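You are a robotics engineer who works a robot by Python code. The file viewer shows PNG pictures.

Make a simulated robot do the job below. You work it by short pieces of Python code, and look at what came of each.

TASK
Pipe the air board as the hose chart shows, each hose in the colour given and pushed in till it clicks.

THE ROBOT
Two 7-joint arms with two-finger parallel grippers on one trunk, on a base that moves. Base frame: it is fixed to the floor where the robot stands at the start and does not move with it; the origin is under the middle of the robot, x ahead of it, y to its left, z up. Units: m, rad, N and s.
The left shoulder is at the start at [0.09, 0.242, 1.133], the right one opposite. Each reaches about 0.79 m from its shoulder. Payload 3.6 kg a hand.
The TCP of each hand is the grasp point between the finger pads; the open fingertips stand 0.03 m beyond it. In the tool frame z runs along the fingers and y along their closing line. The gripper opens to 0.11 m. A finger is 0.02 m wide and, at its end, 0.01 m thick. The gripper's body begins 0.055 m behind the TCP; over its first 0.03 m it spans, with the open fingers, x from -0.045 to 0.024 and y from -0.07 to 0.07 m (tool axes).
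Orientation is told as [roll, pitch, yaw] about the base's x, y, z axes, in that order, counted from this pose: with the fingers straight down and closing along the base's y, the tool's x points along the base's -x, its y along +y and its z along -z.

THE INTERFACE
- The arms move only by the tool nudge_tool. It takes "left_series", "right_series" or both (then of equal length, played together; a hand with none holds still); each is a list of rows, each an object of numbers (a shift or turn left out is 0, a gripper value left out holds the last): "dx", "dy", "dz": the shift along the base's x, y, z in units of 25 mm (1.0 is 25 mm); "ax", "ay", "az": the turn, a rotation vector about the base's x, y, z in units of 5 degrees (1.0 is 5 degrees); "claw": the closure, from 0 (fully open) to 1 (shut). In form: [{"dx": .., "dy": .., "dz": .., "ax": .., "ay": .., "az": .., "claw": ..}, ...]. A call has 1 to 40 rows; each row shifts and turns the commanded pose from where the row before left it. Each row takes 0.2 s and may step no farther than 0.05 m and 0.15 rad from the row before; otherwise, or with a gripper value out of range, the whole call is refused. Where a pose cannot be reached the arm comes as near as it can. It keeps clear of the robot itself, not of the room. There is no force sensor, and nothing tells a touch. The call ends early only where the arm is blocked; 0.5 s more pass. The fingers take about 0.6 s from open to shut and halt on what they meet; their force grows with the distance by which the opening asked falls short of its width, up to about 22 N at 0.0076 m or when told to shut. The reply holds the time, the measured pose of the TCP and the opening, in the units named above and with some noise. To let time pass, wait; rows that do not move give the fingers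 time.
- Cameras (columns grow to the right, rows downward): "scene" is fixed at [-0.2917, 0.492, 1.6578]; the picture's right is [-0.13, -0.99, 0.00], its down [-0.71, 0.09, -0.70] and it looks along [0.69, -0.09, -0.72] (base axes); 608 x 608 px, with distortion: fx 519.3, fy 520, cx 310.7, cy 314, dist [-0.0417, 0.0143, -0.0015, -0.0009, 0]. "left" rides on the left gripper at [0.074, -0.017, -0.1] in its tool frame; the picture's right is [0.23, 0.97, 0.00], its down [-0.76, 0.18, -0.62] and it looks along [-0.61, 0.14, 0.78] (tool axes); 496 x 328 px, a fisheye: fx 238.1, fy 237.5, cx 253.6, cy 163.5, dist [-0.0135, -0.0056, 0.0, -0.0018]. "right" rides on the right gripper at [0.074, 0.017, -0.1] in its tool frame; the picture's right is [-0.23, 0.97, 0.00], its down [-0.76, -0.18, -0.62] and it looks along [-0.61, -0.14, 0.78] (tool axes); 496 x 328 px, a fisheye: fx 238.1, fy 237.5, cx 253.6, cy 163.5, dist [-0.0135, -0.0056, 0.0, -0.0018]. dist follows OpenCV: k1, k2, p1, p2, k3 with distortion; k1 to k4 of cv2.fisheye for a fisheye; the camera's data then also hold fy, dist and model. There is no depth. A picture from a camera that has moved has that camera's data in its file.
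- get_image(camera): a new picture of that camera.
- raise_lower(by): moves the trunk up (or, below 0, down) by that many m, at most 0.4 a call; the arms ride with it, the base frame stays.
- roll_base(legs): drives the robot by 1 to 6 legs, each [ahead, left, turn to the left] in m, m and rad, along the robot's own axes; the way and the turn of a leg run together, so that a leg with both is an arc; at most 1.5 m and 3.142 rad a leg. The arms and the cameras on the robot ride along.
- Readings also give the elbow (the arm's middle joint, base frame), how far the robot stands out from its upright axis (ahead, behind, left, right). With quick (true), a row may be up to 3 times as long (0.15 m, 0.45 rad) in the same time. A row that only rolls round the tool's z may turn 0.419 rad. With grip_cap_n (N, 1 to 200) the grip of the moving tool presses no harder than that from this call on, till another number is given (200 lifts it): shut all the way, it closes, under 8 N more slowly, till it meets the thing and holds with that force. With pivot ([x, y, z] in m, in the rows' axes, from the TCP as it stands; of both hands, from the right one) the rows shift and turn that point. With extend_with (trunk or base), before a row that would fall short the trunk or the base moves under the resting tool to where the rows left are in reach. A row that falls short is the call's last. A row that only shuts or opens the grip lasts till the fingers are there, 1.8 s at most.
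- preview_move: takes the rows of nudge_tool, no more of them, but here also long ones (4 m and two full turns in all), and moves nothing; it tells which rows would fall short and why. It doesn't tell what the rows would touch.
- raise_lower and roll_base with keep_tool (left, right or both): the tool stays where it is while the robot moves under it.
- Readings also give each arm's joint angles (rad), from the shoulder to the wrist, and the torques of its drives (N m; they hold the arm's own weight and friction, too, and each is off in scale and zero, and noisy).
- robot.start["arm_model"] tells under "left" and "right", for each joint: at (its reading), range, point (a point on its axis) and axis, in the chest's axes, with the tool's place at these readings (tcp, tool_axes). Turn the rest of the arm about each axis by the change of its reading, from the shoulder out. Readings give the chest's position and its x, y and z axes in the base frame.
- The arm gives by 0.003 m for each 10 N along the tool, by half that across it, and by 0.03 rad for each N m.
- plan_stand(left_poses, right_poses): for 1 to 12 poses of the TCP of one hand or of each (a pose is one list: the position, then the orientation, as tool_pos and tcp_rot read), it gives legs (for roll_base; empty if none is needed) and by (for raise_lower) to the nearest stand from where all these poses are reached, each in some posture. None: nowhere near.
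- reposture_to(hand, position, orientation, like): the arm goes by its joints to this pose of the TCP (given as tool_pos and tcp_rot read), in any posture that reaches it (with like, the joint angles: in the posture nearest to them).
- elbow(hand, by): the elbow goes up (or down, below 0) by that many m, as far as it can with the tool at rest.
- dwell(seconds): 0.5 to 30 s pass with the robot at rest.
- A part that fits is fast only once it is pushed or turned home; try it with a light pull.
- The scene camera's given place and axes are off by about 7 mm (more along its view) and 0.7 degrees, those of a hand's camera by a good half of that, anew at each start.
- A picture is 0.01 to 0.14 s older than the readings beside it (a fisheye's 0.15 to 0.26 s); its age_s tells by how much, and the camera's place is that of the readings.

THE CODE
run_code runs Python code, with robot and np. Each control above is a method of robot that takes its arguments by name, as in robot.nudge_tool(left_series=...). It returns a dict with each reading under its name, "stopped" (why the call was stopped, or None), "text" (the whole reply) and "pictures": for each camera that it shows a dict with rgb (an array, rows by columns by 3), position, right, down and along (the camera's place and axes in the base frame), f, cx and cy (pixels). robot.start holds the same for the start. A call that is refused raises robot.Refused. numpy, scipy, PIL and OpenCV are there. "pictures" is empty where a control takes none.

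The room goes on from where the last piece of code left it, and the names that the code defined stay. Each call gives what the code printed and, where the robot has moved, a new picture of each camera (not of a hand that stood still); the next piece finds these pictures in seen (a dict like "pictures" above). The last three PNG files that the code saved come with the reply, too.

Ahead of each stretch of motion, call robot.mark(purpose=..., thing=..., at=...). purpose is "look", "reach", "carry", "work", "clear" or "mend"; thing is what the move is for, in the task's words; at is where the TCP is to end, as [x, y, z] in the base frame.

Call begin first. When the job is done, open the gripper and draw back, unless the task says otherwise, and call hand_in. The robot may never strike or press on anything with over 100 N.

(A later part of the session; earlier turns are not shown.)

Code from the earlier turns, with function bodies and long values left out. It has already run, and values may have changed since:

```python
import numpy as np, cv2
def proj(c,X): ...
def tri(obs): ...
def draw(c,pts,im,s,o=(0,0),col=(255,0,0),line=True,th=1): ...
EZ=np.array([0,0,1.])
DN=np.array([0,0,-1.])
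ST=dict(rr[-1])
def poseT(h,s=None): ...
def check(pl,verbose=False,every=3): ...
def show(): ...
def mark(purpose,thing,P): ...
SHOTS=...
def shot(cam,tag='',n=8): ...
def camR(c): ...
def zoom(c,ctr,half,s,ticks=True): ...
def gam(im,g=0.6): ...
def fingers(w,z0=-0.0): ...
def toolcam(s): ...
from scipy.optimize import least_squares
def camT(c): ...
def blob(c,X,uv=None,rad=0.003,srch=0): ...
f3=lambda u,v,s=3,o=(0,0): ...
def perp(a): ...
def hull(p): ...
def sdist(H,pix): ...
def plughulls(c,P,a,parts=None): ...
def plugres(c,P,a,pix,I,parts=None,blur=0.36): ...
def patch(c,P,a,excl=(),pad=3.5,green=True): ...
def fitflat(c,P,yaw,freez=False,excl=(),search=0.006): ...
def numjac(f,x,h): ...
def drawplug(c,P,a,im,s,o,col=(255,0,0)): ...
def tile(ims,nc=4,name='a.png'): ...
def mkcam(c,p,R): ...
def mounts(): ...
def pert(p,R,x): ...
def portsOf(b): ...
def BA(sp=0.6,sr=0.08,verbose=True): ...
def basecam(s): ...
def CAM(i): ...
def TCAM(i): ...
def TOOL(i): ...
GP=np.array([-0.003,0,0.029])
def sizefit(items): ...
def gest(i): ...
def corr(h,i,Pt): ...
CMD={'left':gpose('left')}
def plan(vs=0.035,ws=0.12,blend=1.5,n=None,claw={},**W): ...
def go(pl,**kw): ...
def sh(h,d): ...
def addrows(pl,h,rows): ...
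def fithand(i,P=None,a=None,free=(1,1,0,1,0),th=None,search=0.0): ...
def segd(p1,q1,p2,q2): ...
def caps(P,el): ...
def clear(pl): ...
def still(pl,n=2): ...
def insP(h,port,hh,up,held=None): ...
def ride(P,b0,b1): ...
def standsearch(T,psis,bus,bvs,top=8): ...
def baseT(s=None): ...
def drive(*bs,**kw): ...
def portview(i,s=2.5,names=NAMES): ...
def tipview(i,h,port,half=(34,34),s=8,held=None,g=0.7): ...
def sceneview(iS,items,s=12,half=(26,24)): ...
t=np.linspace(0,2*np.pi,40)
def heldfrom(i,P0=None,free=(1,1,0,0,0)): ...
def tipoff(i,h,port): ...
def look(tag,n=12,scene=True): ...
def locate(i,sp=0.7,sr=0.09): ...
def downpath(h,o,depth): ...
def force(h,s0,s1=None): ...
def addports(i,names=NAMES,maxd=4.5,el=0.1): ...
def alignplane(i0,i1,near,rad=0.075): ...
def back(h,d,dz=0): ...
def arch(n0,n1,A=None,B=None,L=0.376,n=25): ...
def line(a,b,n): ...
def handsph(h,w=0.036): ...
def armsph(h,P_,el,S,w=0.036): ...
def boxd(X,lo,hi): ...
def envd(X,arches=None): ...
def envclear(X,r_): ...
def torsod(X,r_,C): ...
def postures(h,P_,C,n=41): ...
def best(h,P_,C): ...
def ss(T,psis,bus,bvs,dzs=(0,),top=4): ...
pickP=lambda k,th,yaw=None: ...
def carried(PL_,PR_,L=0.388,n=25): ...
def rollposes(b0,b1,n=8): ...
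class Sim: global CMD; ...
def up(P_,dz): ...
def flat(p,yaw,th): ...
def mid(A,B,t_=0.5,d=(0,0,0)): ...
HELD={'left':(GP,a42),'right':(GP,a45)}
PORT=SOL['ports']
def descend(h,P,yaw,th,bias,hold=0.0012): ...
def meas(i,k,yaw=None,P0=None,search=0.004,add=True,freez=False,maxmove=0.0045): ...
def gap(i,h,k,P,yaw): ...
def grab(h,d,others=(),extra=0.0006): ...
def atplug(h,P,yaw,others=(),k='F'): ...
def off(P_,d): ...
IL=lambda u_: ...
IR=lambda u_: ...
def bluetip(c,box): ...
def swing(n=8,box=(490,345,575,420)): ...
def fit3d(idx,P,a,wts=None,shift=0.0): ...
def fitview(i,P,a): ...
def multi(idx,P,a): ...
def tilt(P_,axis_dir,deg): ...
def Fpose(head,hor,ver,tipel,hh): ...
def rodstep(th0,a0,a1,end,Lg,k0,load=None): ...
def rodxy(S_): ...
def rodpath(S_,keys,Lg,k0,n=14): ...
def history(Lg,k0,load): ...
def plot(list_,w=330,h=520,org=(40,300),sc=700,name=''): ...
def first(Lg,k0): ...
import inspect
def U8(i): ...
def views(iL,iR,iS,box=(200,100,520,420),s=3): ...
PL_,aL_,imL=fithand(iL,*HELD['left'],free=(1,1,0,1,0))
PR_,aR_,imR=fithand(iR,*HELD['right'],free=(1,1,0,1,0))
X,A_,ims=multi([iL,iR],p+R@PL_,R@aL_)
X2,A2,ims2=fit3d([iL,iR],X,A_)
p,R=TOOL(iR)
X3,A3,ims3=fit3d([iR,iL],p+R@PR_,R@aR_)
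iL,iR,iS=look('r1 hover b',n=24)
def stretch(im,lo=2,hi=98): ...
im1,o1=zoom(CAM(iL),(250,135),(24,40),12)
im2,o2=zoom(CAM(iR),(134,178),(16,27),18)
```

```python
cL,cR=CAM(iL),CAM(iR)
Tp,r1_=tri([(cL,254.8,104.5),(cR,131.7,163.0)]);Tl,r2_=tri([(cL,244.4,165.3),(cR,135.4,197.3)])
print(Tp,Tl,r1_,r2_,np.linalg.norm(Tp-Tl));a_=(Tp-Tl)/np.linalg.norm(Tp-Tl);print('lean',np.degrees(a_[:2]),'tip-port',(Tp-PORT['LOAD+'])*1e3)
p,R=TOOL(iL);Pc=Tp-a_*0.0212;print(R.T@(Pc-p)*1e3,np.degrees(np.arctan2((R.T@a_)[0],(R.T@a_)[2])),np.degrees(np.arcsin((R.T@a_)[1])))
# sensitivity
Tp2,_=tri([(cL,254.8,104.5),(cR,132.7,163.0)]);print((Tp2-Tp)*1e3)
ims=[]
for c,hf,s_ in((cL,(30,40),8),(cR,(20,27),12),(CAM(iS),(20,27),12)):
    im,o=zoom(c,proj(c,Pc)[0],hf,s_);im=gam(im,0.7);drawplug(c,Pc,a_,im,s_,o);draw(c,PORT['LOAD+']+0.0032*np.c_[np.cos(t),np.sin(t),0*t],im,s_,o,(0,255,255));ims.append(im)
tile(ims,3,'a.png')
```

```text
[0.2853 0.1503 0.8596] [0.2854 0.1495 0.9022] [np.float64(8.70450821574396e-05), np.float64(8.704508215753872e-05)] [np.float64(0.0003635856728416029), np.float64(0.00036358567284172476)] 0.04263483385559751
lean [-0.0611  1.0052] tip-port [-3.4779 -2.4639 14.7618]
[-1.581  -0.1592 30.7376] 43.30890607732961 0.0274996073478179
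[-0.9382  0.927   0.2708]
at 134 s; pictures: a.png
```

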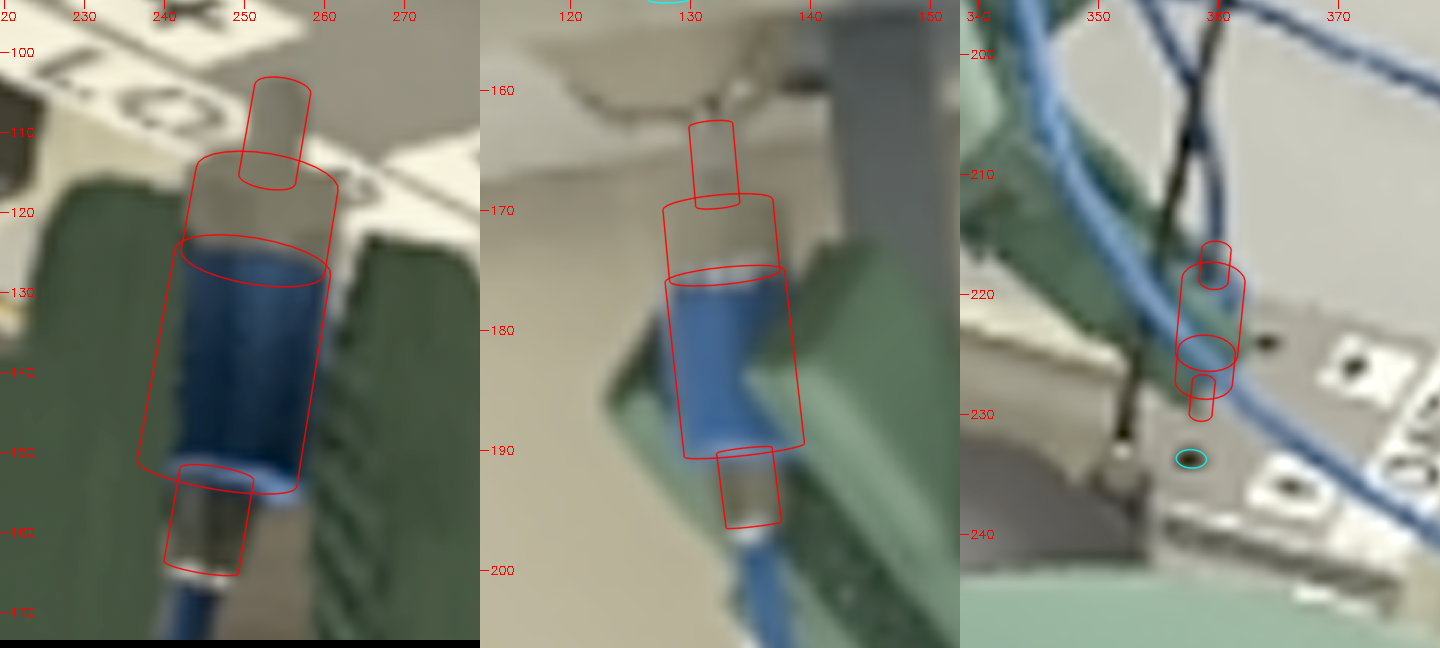

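```python
p,R=TOOL(iL);HELD['left']=(R.T@(Pc-p),R.T@a_)
HELD['right']=(HELD['right'][0]+HELD['right'][1]*0.0004,HELD['right'][1])
oL=tipoff(iL,'left','LOAD+');oR=tipoff(iR,'right','3A');print(oL*1e3,oR*1e3)
tL=sh('left',-oL+[0,0,0.003]);tR=sh('right',-oR+[0,0,0.003])
mark('carry','blue hose 3A to LOAD +',tL)
pl=plan(left=[tL],right=[tR],n=3);check(pl);go(still(pl,2))
iL,iR,iS=look('r1 3mm',n=16)
for i in (iL,iR): addports(i);locate(i)
tile(tipview(iL,'left','LOAD+')+tipview(iR,'right','3A'),4,'a.png')
def cross(iL,iR,pl_,pr_,name='b.png',iS=None):
    ims=[]
    for (i,ih,h,port) in((iR,iL,'left',pl_),(iL,iR,'right',pr_))+(((iS,iL,'left',pl_),(iS,iR,'right',pr_)) if iS else ()):
        c=CAM(i);P,a=HELD[h];p,R=TOOL(ih);Pw=p+R@P;aw=R@a
        im,o=zoom(c,proj(c,Pw+aw*0.006)[0],(18,26),11);im=gam(im,0.8);ims.append(im.copy());drawplug(c,Pw,aw,im,11,o);draw(c,PORT[port]+0.0032*np.c_[np.cos(t),np.sin(t),0*t],im,11,o,(0,255,255));ims.append(im)
    tile(ims,4,name)
cross(iL,iR,'LOAD+','3A')
```

```text
[-3.4779 -2.4639 14.7618] [-0.7721 -2.3763 11.3135]
left rows 3 bad [] min margin 0.59 max d 0.589 end q [ 1.37  0.37 -0.73  0.62  2.25 -2.07 -0.92] elbow [0.   0.09 1.03]
right rows 3 bad [] min margin 0.42 max d 0.414 end q [ 1.72  0.17 -1.88  1.82 -2.4   0.69 -2.58] elbow [ 0.43 -0.34  1.11]
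preview: every row is in reach
left err mm [-6.2 -0.8  3.6] deg [ 0.68 -0.07  0.46] w 0.0125 tq [18.35, 2.07, 4.11, 4.46, 0.69, 0.43, 0.06]
right err mm [-0.1 -2.5  0.4] deg [ 0.57  0.04 -0.21] w 0.0126 tq [15.08, -1.01, 7.45, 1.05, -0.29, -0.5, 0.03]
shot 83 left r1 3mm
shot 84 right r1 3mm
shot 85 scene r1 3mm
shot 83 ports ['2A', '2B', '3A', '3B', '4A', 'UNL-', 'SW+', 'LOAD+', 'LOAD-'] median off [-0.19  0.13]
  located 83 [ 0.49 -0.3   0.09 -0.02 -0.07 -0.08] rms px 0.11
shot 84 ports ['P', '1A', '1B', '2A', '2B', '3B', '4A'] median off [-0.42 -1.31]
  located 84 [ 0.24  1.14 -0.7  -0.04 -0.05  0.01] rms px 0.05
left LOAD+ tip-port mm [-1.65 -0.1   4.81] axis lean deg [-0.1  0.8]
right 3A tip-port mm [ 0.48 -0.58  3.72] axis lean deg [0.1 0.6]
at 135 s; pictures: scene, right, left, b.png
```

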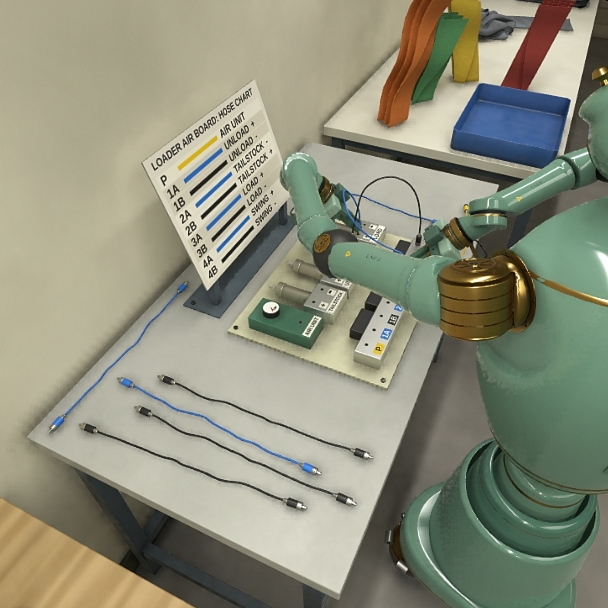

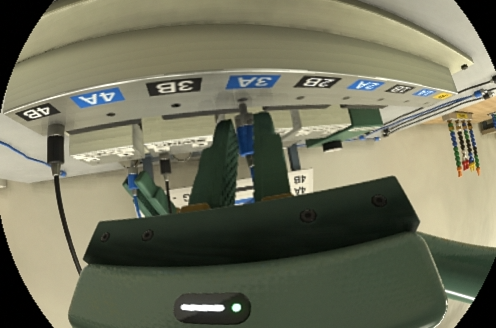

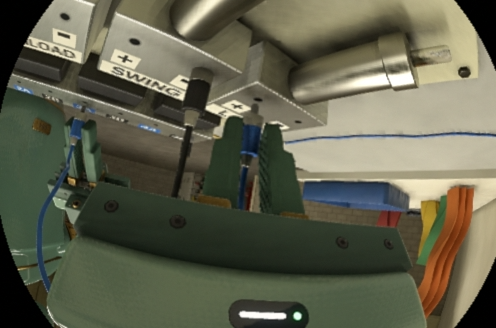

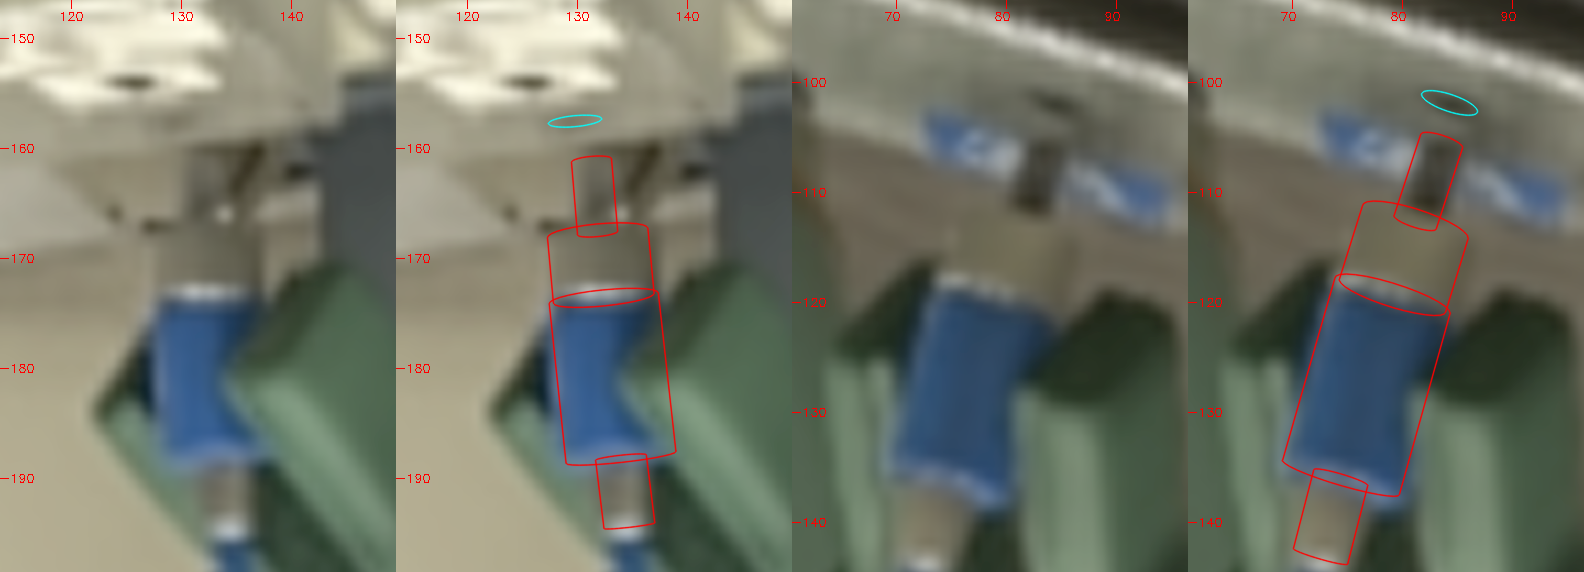

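```python
oL=tipoff(iL,'left','LOAD+')+[-0.0004,0,0];oR=tipoff(iR,'right','3A');S0=dict(ST);i0L,i0R=iL,iR
wl=downpath('left',oL,0.005);wr=downpath('right',oR,0.005)
mark('work','blue hose 3A to LOAD +',up(wl[1],-0.0034))
pl=plan(left=wl,right=wr,n=4,blend=0)
for h in CMD: print([np.round((p[0]-CMD[h][0])*1e3,1) for p in pl[1][h]])
```

```text
[array([ 1.9,  0.1, -0.9]), array([ 2. ,  0.1, -4.3]), array([ 2. ,  0.1, -7.7]), array([ 2. ,  0.1, -9.8])]
[array([-0.5,  0.6, -1.4]), array([-0.5,  0.6, -4.2]), array([-0.5,  0.6, -7. ]), array([-0.5,  0.6, -8.7])]
at 135 s; pictures: none, as the robot has not moved
```

```python
go(still(pl,1))
def state(tag,pl_,pr_,S0,i0=None,n=10):
    iL,iR,_=look(tag,n=n,scene=False)
    for i in (iL,iR): addports(i);locate(i)
    ims=tipview(iL,'left',pl_,half=(30,38),s=7)+tipview(iR,'right',pr_,half=(30,38),s=7);tile(ims,4,'a.png')
    print('F',force('left',S0),force('right',S0));return iL,iR
iL,iR=state('r1 in','LOAD+','3A',S0);cross(iL,iR,'LOAD+','3A')
```

```text
left err mm [-5.9 -2.3  5.6] deg [0.36 0.02 0.29] w 0.0125 tq [16.55, 0.77, 3.09, 3.36, 0.04, 0.49, -0.03]
right err mm [ 0.4 -2.8  4. ] deg [ 1.1   0.12 -0.32] w 0.0126 tq [12.81, -0.44, 4.01, 1.36, 0.24, 0.23, 0.05]
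shot 86 left r1 in
shot 87 right r1 in
shot 86 ports ['2B', '3B', 'UNL-', 'SW+', 'LOAD-'] median off [ 0.02 -0.03]
  located 86 [ 0.4   0.47 -0.51  0.05 -0.03  0.01] rms px 0.11
shot 87 ports ['P', '1A', '1B', '2A', '2B', '3B', '4A'] median off [-0.05 -0.57]
  located 87 [ 0.39  0.31  0.38 -0.03 -0.1  -0.01] rms px 0.14
left LOAD+ tip-port mm [ 0.68 -0.77 -1.92] axis lean deg [-0.1  0.6]
right 3A tip-port mm [-0.18  0.17 -2.59] axis lean deg [-0.  1.]
F [-3.7 -0.6  5.5] [-0.5  2.8  5.5]
at 136 s; pictures: scene, right, left, a.png, b.png
```

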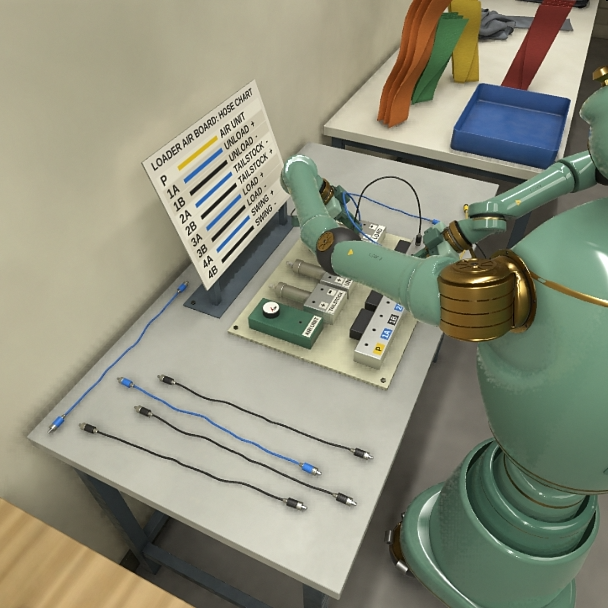

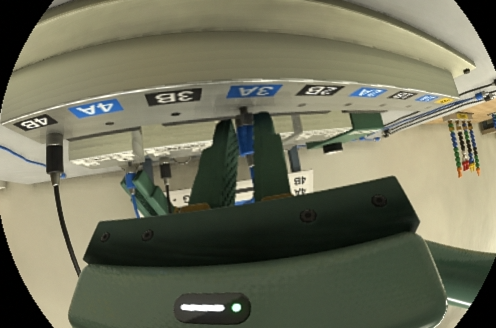

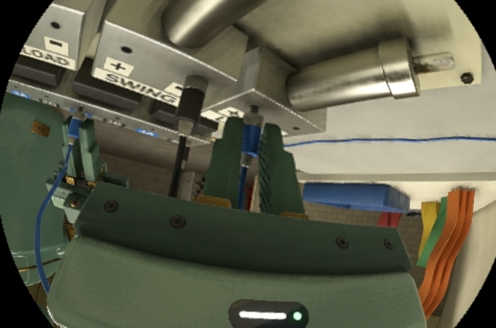

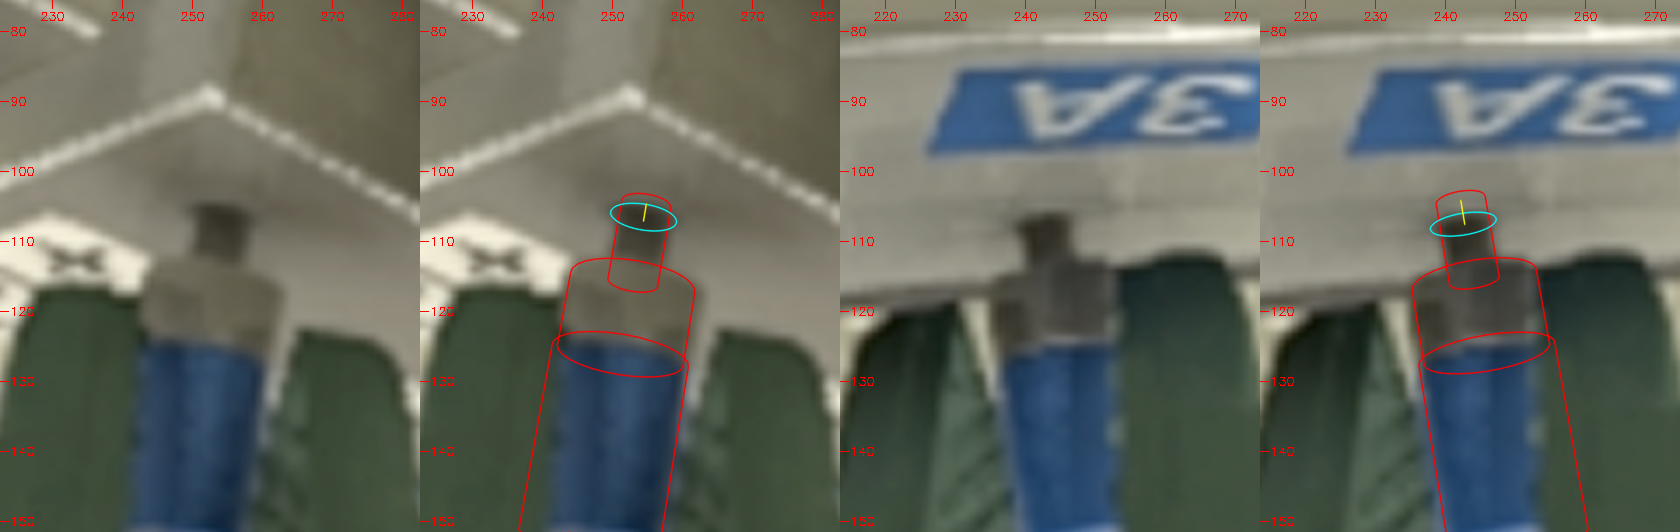

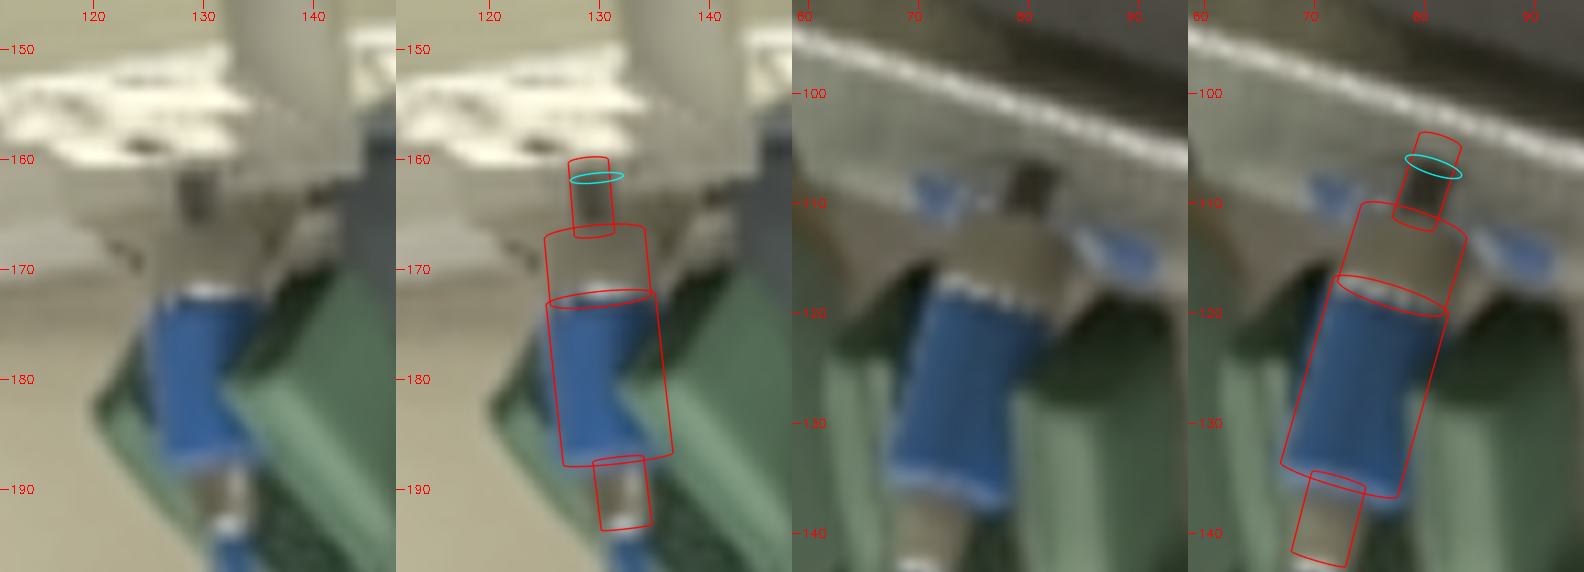

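```python
pl=plan(left=[sh('left',[0,0,-0.0114])],right=[sh('right',[0,0,-0.0114])],n=4);go(still(pl,1))
iL,iR=state('r1 pressed','LOAD+','3A',S0);cross(iL,iR,'LOAD+','3A')
```

```text
left err mm [-7.1 -1.2 11.7] deg [ 0.39 -0.35  0.26] w 0.0125 tq [11.5, -0.05, 0.96, 2.82, -0.61, 0.19, 0.03]
right err mm [ 0.4 -3.2  7.9] deg [ 1.62 -0.03 -0.35] w 0.0126 tq [7.55, -1.72, -0.58, 1.4, 1.0, 0.88, 0.1]
shot 88 left r1 pressed
shot 89 right r1 pressed
shot 88 ports ['UNL-', 'SW+', 'LOAD-'] median off [-1.16  1.26]
  located 88 [ 0.81 -0.53  0.12  0.09  0.01 -0.05] rms px 0.07
shot 89 ports ['1A', '1B', '2A', '2B', '3B', '4A'] median off [-0.25 -0.83]
  located 89 [ 0.19  0.51  0.25 -0.02 -0.01 -0.  ] rms px 0.18
left LOAD+ tip-port mm [ 0.56 -0.39 -8.95] axis lean deg [0.2 0.7]
right 3A tip-port mm [-0.19  0.45 -9.03] axis lean deg [0.1 1.6]
F [-4.5  1.8 13.5] [ 3.4 -0.2 18.3]
at 138 s; pictures: scene, right, left, a.png, b.png
```

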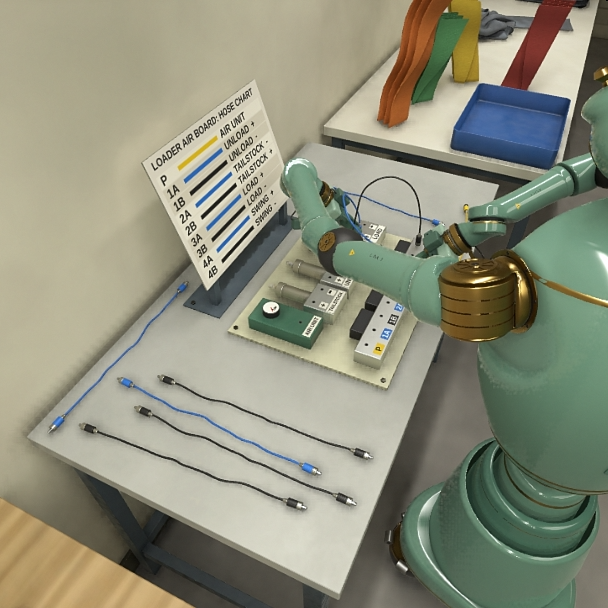

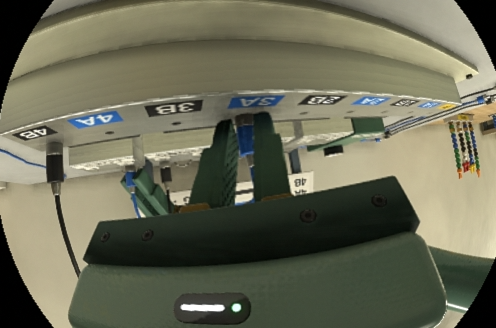

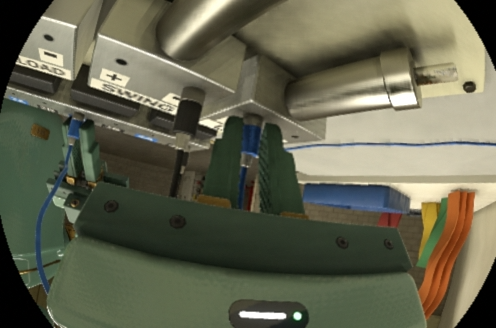

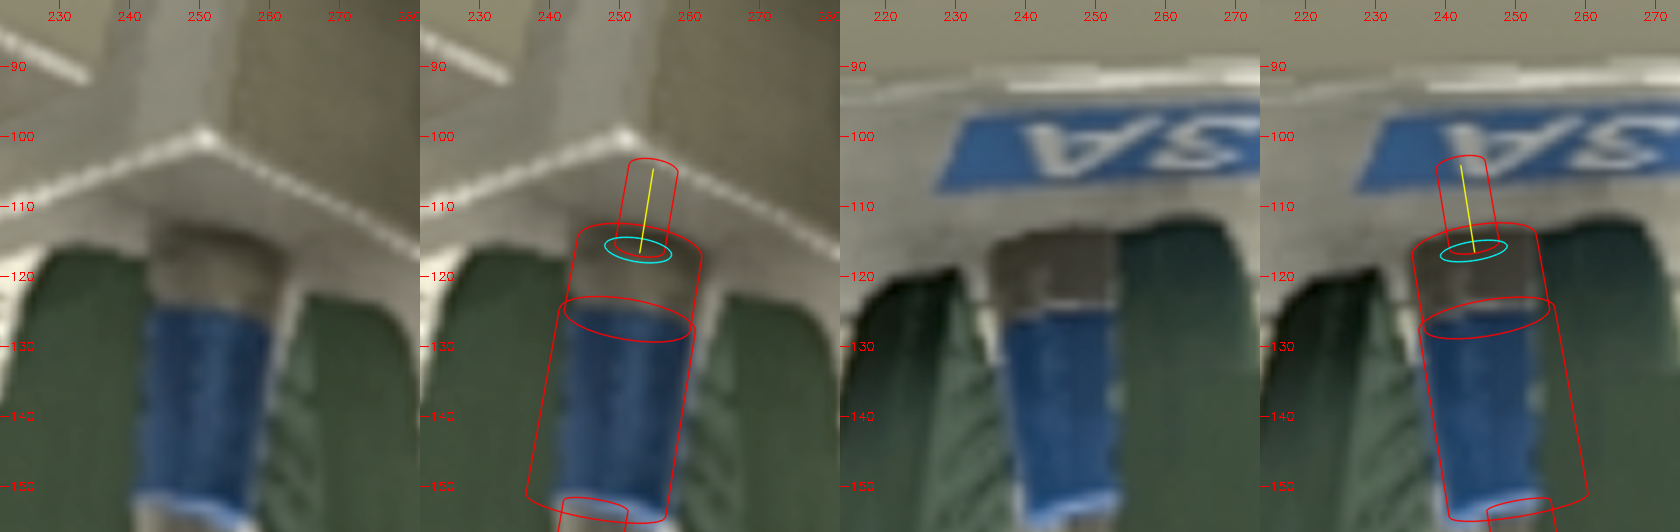

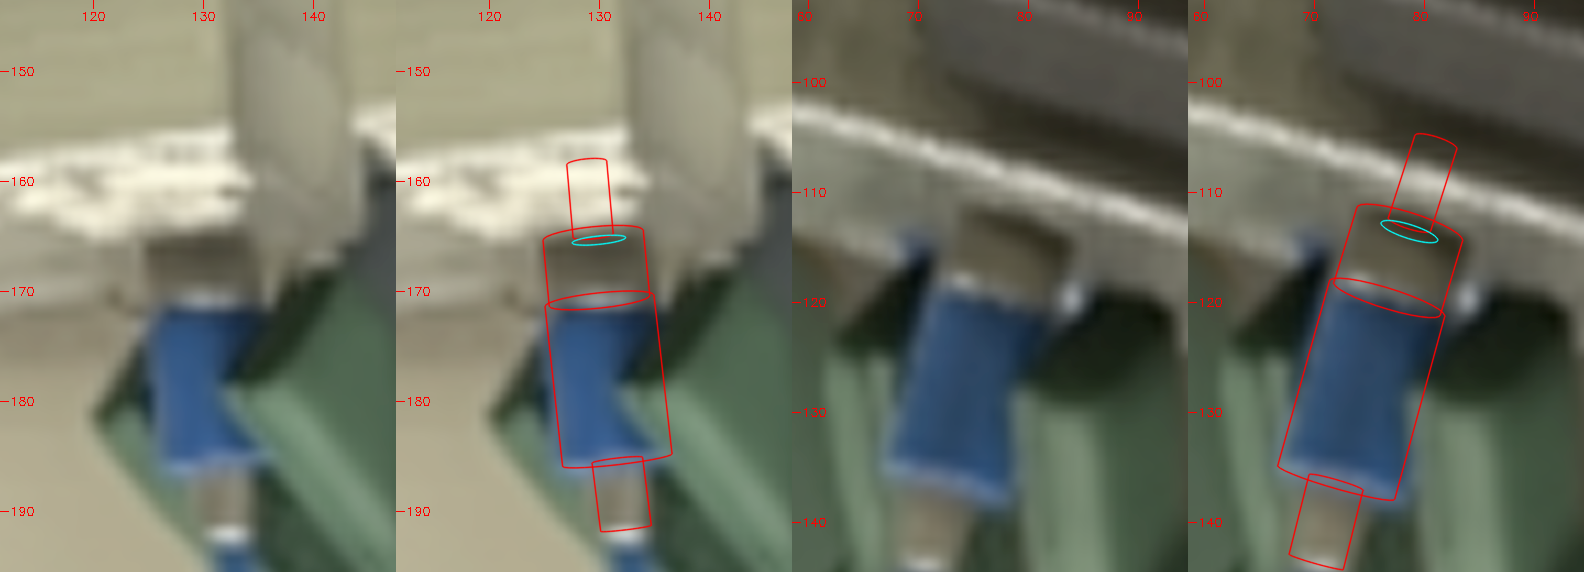

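```python
pl=plan(left=[sh('left',[0,0,0.0135])],right=[sh('right',[0,0,0.012])],n=4);go(still(pl,1))
iL,iR=state('r1 pull','LOAD+','3A',S0)
```

```text
left err mm [-5.3 -1.3  0.9] deg [0.83 0.67 0.19] w 0.0125 tq [24.94, 1.48, 6.89, 5.64, 1.88, 1.59, -0.07]
right err mm [-0.8 -2.3 -2.7] deg [ 0.09 -0.14 -0.29] w 0.0126 tq [18.89, -0.91, 12.07, 2.03, -0.75, -1.53, -0.03]
shot 90 left r1 pull
shot 91 right r1 pull
shot 90 ports ['2B', 'UNL-', 'SW+', 'LOAD-'] median off [-0.22  1.43]
  located 90 [ 0.45 -0.9  -0.26 -0.01 -0.07 -0.1 ] rms px 0.07
shot 91 ports ['1A', '1B', '2A', '2B', '3B', '4A', 'LOAD+'] median off [0.16 0.22]
  located 91 [-0.02 -0.33  0.06 -0.03 -0.04  0.03] rms px 0.06
left LOAD+ tip-port mm [ 0.56 -0.69 -6.8 ] axis lean deg [-0.9  0.9]
right 3A tip-port mm [-0.17  0.39 -8.23] axis lean deg [0.2 0. ]
F [-3.4 -2.8 -9.2] [ -0.9   3.2 -11.9]
at 139 s; pictures: scene, a.png
```

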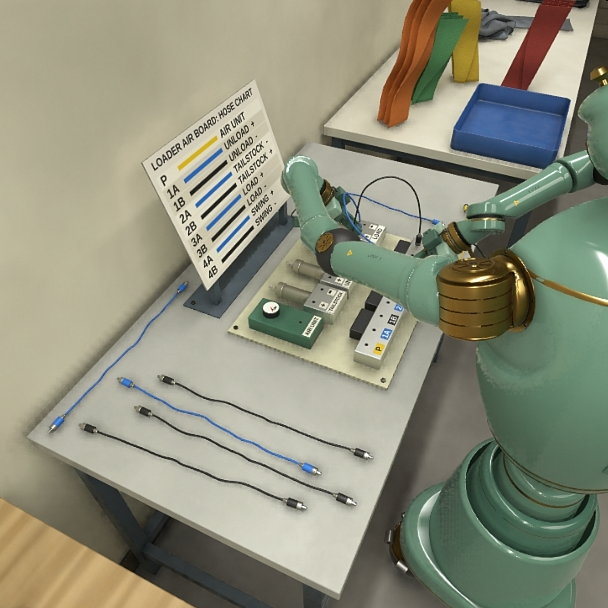

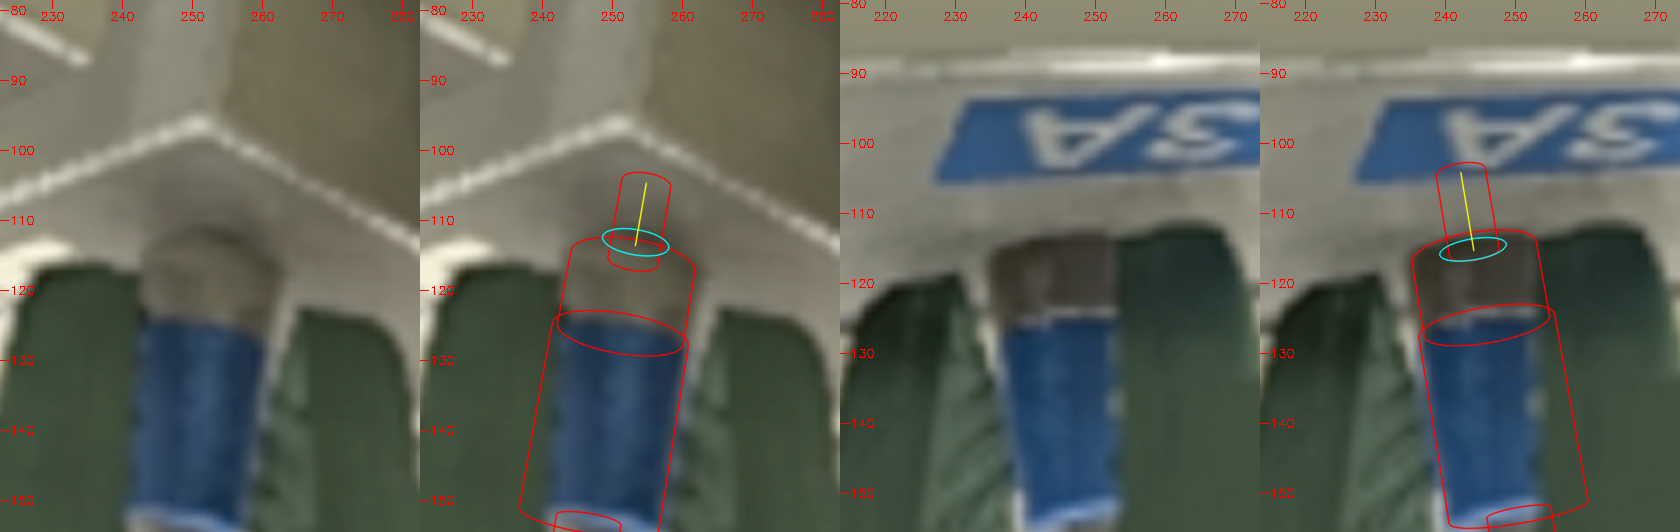

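```python
ims=[]
for (a,b) in((88,89),(90,91)):
    c=CAM(b);im,o=zoom(c,proj(c,PORT['LOAD+']+[0,0,0.012])[0],(16,22),12);ims.append(gam(im,0.8))
    c=CAM(a);im,o=zoom(c,proj(c,PORT['3A']+[0,0,0.012])[0],(16,22),12);ims.append(gam(im,0.8))
    c=CAM(a);im,o=zoom(c,proj(c,PORT['LOAD+']+[0,0,0.006])[0],(16,22),12);ims.append(gam(im,0.8))
    c=CAM(a);im,o=zoom(c,proj(c,PORT['SW-']+[0,0,0.006])[0],(16,22),12);ims.append(gam(im,0.8))
tile(ims,4,'a.png')
```

```text
at 139 s; pictures: a.png
```

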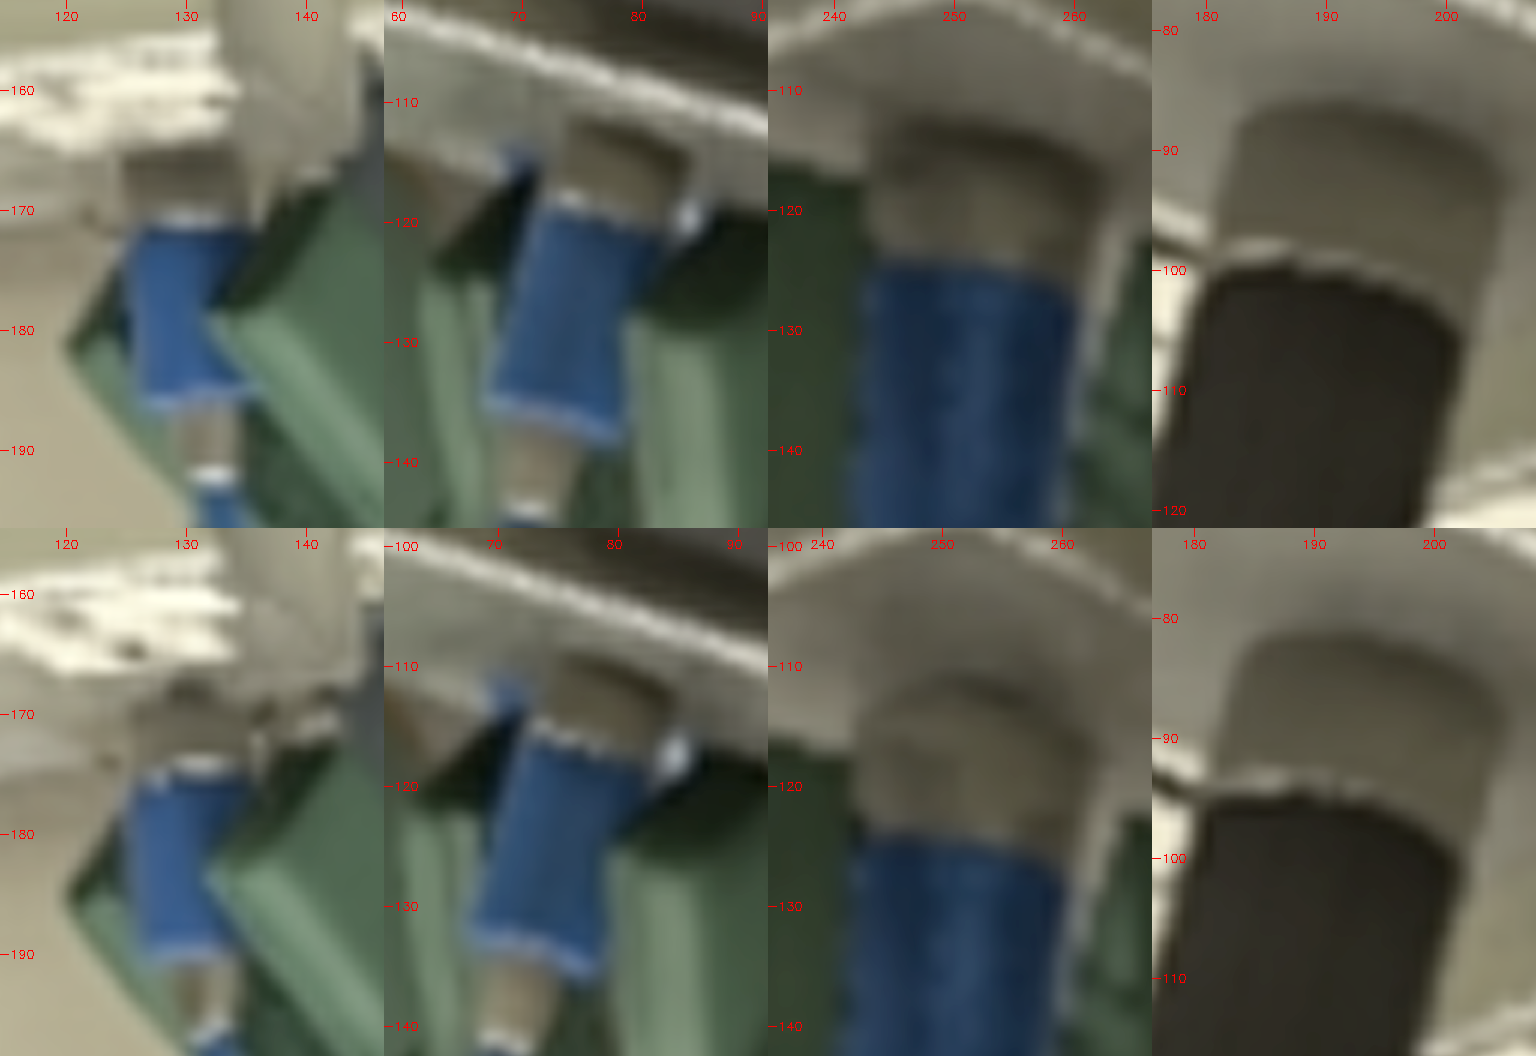

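```python
pl=plan(left=[sh('left',[-0.0008,0,0.0035])],right=[sh('right',[0,0,-0.0038])],n=2);go(still(pl,1))
iL,iR=state('r1 pull2','LOAD+','3A',S0);cross(iL,iR,'LOAD+','3A')
```

```text
left err mm [-5.8 -0.6  4.3] deg [ 0.73 -0.14  0.43] w 0.0125 tq [17.91, 2.04, 4.04, 4.22, 0.77, 0.34, 0.04]
right err mm [-0.7 -2.5  1.5] deg [ 0.78 -0.12 -0.4 ] w 0.0126 tq [13.86, -0.74, 6.82, 1.78, -0.15, -0.35, 0.09]
shot 92 left r1 pull2
shot 93 right r1 pull2
shot 92 ports ['2B', '3B', 'UNL-', 'SW+', 'LOAD-'] median off [-0.08  1.3 ]
  located 92 [ 0.66 -0.92  0.04 -0.   -0.14 -0.15] rms px 0.09
shot 93 ports ['1A', '1B', '2A', '2B', '3B', '4A'] median off [ 0.56 -0.6 ]
  located 93 [-0.22  0.61 -0.17 -0.01 -0.08 -0.07] rms px 0.09
left LOAD+ tip-port mm [ 0.26 -0.11  1.13] axis lean deg [-0.1  0.9]
right 3A tip-port mm [-0.18  0.3  -7.24] axis lean deg [0.2 0.8]
F [0.6 0.6 0.3] [0.2 2.3 0.8]
at 140 s; pictures: scene, left, a.png, b.png
```

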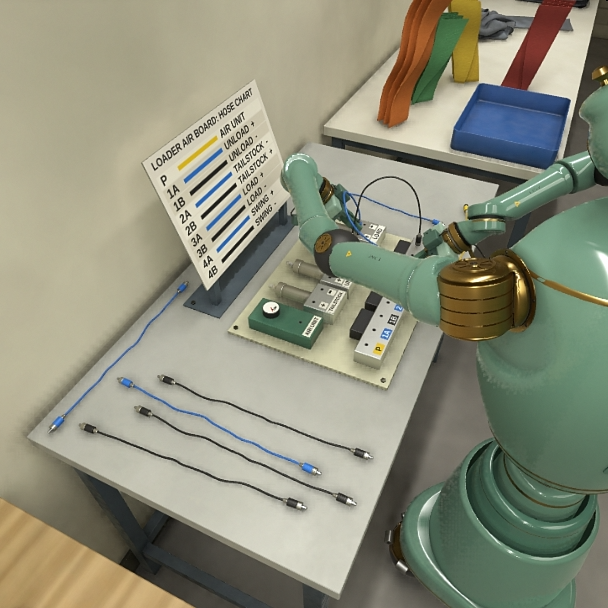

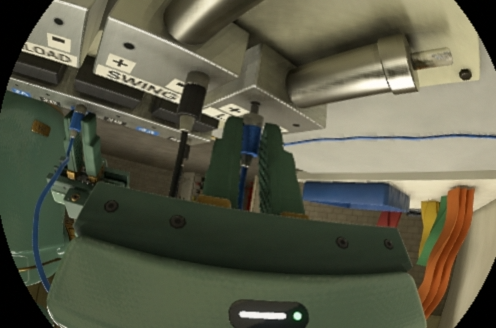

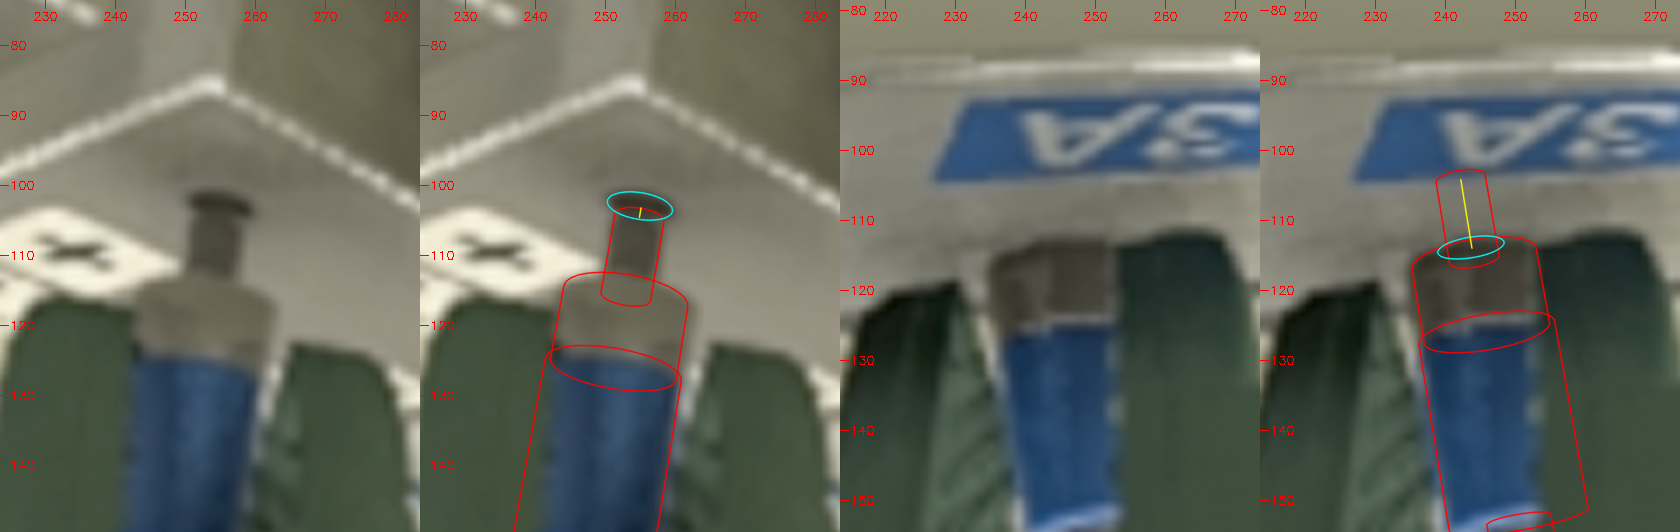

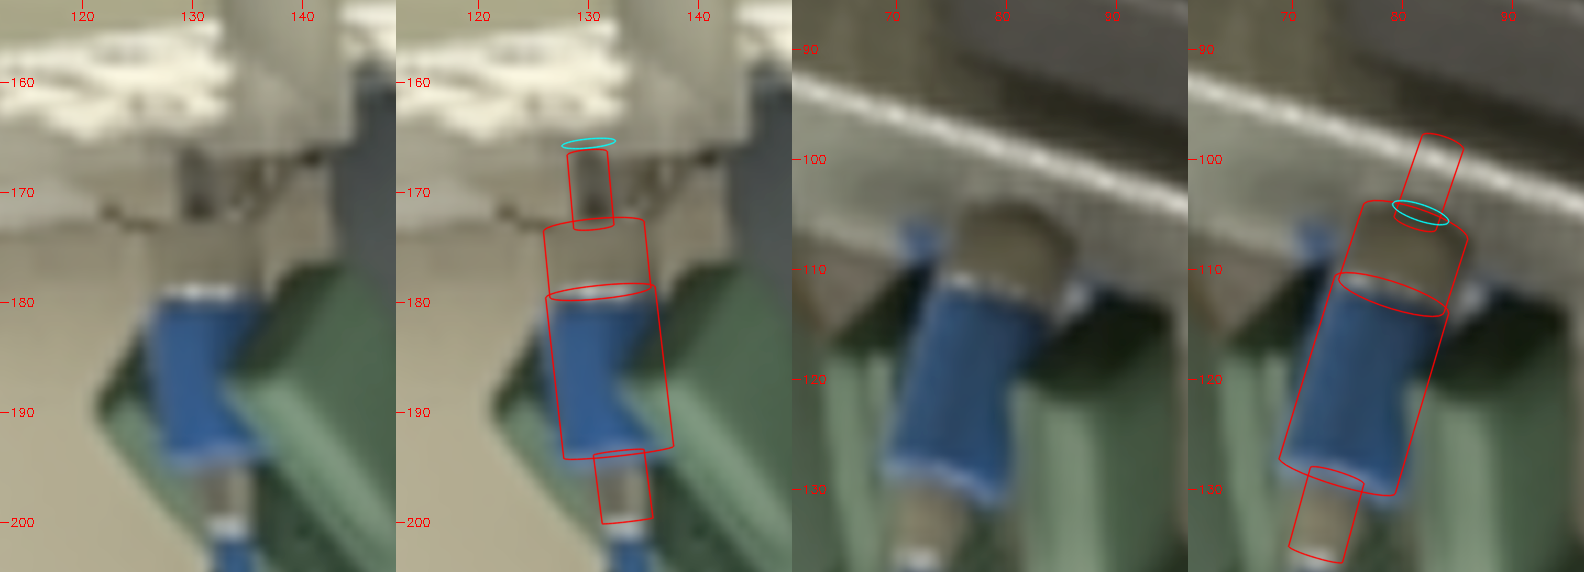

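```python
for i,s in enumerate(SHOTS):
    if s['cam']!='scene' and 20<i<60: print(i,s['cam'],s['tag'],'t',s['st']['t'],'G',np.round(gest(i)[0]*1e3,1),'read',np.round(gpose_ if False else (lambda p,R:(p+R@GP)*1e3)(*poseT(s['cam'],s['st'])),1))
```

```text
21 left above t 33.0 G [239.2 153.6 937.8] read [240.  154.8 937.6]
22 right above t 33.0 G [305.1   4.6 936.3] read [305.2   5.7 937.3]
23 left hover t 35.1 G [240.2 151.8 879.9] read [241.  152.  879.6]
24 right hover t 35.1 G [308.6   1.6 875.9] read [309.2   2.  876.5]
26 left near t 36.2 G [245.2 152.6 869.8] read [245.3 152.7 869.8]
27 right near t 36.2 G [309.4   3.9 871.2] read [309.7   4.2 870.8]
29 left in t 37.9 G [244.  152.3 863.2] read [243.7 151.9 862.9]
30 right in t 37.9 G [309.8   4.6 863.1] read [311.5   4.1 863.2]
32 left press t 39.0 G [243.9 152.5 858.7] read [244.  152.3 856.8]
33 right press t 39.0 G [309.5   3.1 857.1] read [310.6   3.1 857.6]
35 left press2 t 39.9 G [244.2 152.2 857.9] read [244.  152.4 856.6]
36 right press2 t 39.9 G [310.2   3.7 857.8] read [310.6   3.1 857.4]
37 left pull t 41.2 G [244.4 152.2 859.3] read [244.1 153.1 858.3]
38 right pull t 41.2 G [310.3   5.1 859.1] read [310.8   4.9 860.3]
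39 left released t 43.5 G [221.2 172.9 898. ] read [220.7 174.2 897.4]
40 right released t 43.5 G [326.5 -25.8 894.2] read [327.1 -26.2 894.4]
42 right r1 transit t 50.5 G [540.7  46.  929.2] read [541.1  45.7 929.5]
43 right pre r1N t 52.3 G [415.8 -14.9 837.6] read [416.8 -15.  838.4]
44 right at ('r1', 1) t 53.6 G [419.  -12.6 809.8] read [417.4 -12.8 810. ]
45 right closed t 54.8 G [415.4 -12.9 806.6] read [416.7 -13.6 808.1]
47 left r1 dragged t 60.6 G [ 150.2 -130.4  994.5] read [ 150.6 -130.6  994.4]
48 left r1 dragged t 62.7 G [ 146.2 -181.5  994.5] read [ 146.8 -179.7  994.6]
50 left pre r1F t 65.8 G [451.3 -59.8 844. ] read [451.9 -58.3 843.6]
51 left at F t 67.0 G [450.8 -58.4 807.6] read [451.9 -57.4 807. ]
52 left closed t 67.9 G [452.3 -58.1 805.8] read [452.  -55.9 806.8]
54 left dangling t 106.8 G [ 110.1 -217.4  961.2] read [ 110.4 -216.4  961.8]
55 right dangling t 106.8 G [ 214.4 -386.4  955.1] read [ 215.  -385.6  955.4]
57 left air1 t 109.5 G [ 120.8 -318.   677.8] read [ 120.8 -317.9  677.4]
59 left air2 t 111.6 G [ 182.3 -360.5  625.7] read [ 182.2 -360.1  625.8]
at 140 s; pictures: none, as the robot has not moved
```

```python
for h,i0,idx in(('left',26,(29,32,35,37)),('right',27,(30,33,36,38))):
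    for i in idx: print(h,SHOTS[i]['tag'],force(h,SHOTS[i0]['st'],SHOTS[i]['st']))
def seatfit(i,port,z0=0.0128,show_=True):
    """height of an upright plug's centre above its port, with the port's own picture position unknown (free sideways)"""
    c=CAM(i);P=PORT[port]+[0,0,z0];a=DN
    v=(P-c['position']);y=np.cross(v,a);y/=np.linalg.norm(y)
    for it in range(3):
        pix,I=patch(c,P,a);m=sdist(plughulls(c,P,a)[0],pix)>-100
        f=lambda x:P+(y*x[0]+EZ*x[1])*1e-3
        g=lambda x:plugres(c,f(x),a,pix,I,blur=0.7 if it==0 else 0.4)
        o=least_squares(g,np.zeros(2),jac=lambda x:numjac(g,x,[.1,.1]),loss='soft_l1',f_scale=12,max_nfev=20);P=f(o.x)
    im,o_=zoom(c,proj(c,P)[0],(22,32),7);im=gam(im,.7);drawplug(c,P,a,im,7,o_)
    print(i,SHOTS[i]['tag'],port,'tip depth mm %.2f side %.2f rms %.1f'%((P[2]-0.0212-PORT[port][2])*1e3,(P-PORT[port])@y*1e3,np.sqrt(np.mean(o.fun**2))));return im
ims=[seatfit(i,p) for i,p in((80,'SW-'),(83,'SW-'),(92,'SW-'),(81,'4B'),(84,'4B'),(93,'4B'),(88,'3A'),(90,'3A'),(92,'3A'),(89,'LOAD+'),(91,'LOAD+'))]
tile(ims,6,'a.png')
```

```text
left in [-2.3 -0.3  9.5]
left press [ 0.1 -0.1  9.3]
left press2 [ 1.4  0.7 13.7]
left pull [ 1.2  1.7 -9.3]
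right in [0.4 3.  6.1]
right press [0.6 3.2 8.6]
right press2 [ 1.1  2.7 13.3]
right pull [ -2.4  -0.1 -10.2]
80 r1 hover b SW- tip depth mm -7.04 side -0.13 rms 30.6
83 r1 3mm SW- tip depth mm -7.70 side -0.12 rms 28.7
92 r1 pull2 SW- tip depth mm -8.69 side -0.09 rms 27.4
81 r1 hover b 4B tip depth mm -7.52 side 0.08 rms 18.5
84 r1 3mm 4B tip depth mm -7.55 side 0.18 rms 22.0
93 r1 pull2 4B tip depth mm -7.55 side -0.09 rms 22.5
88 r1 pressed 3A tip depth mm -9.31 side 0.20 rms 25.2
90 r1 pull 3A tip depth mm -8.65 side -0.49 rms 23.6
92 r1 pull2 3A tip depth mm -7.87 side -0.39 rms 23.9
89 r1 pressed LOAD+ tip depth mm -8.78 side -1.91 rms 25.4
91 r1 pull LOAD+ tip depth mm -9.49 side -1.04 rms 24.0
at 140 s; pictures: a.png
```

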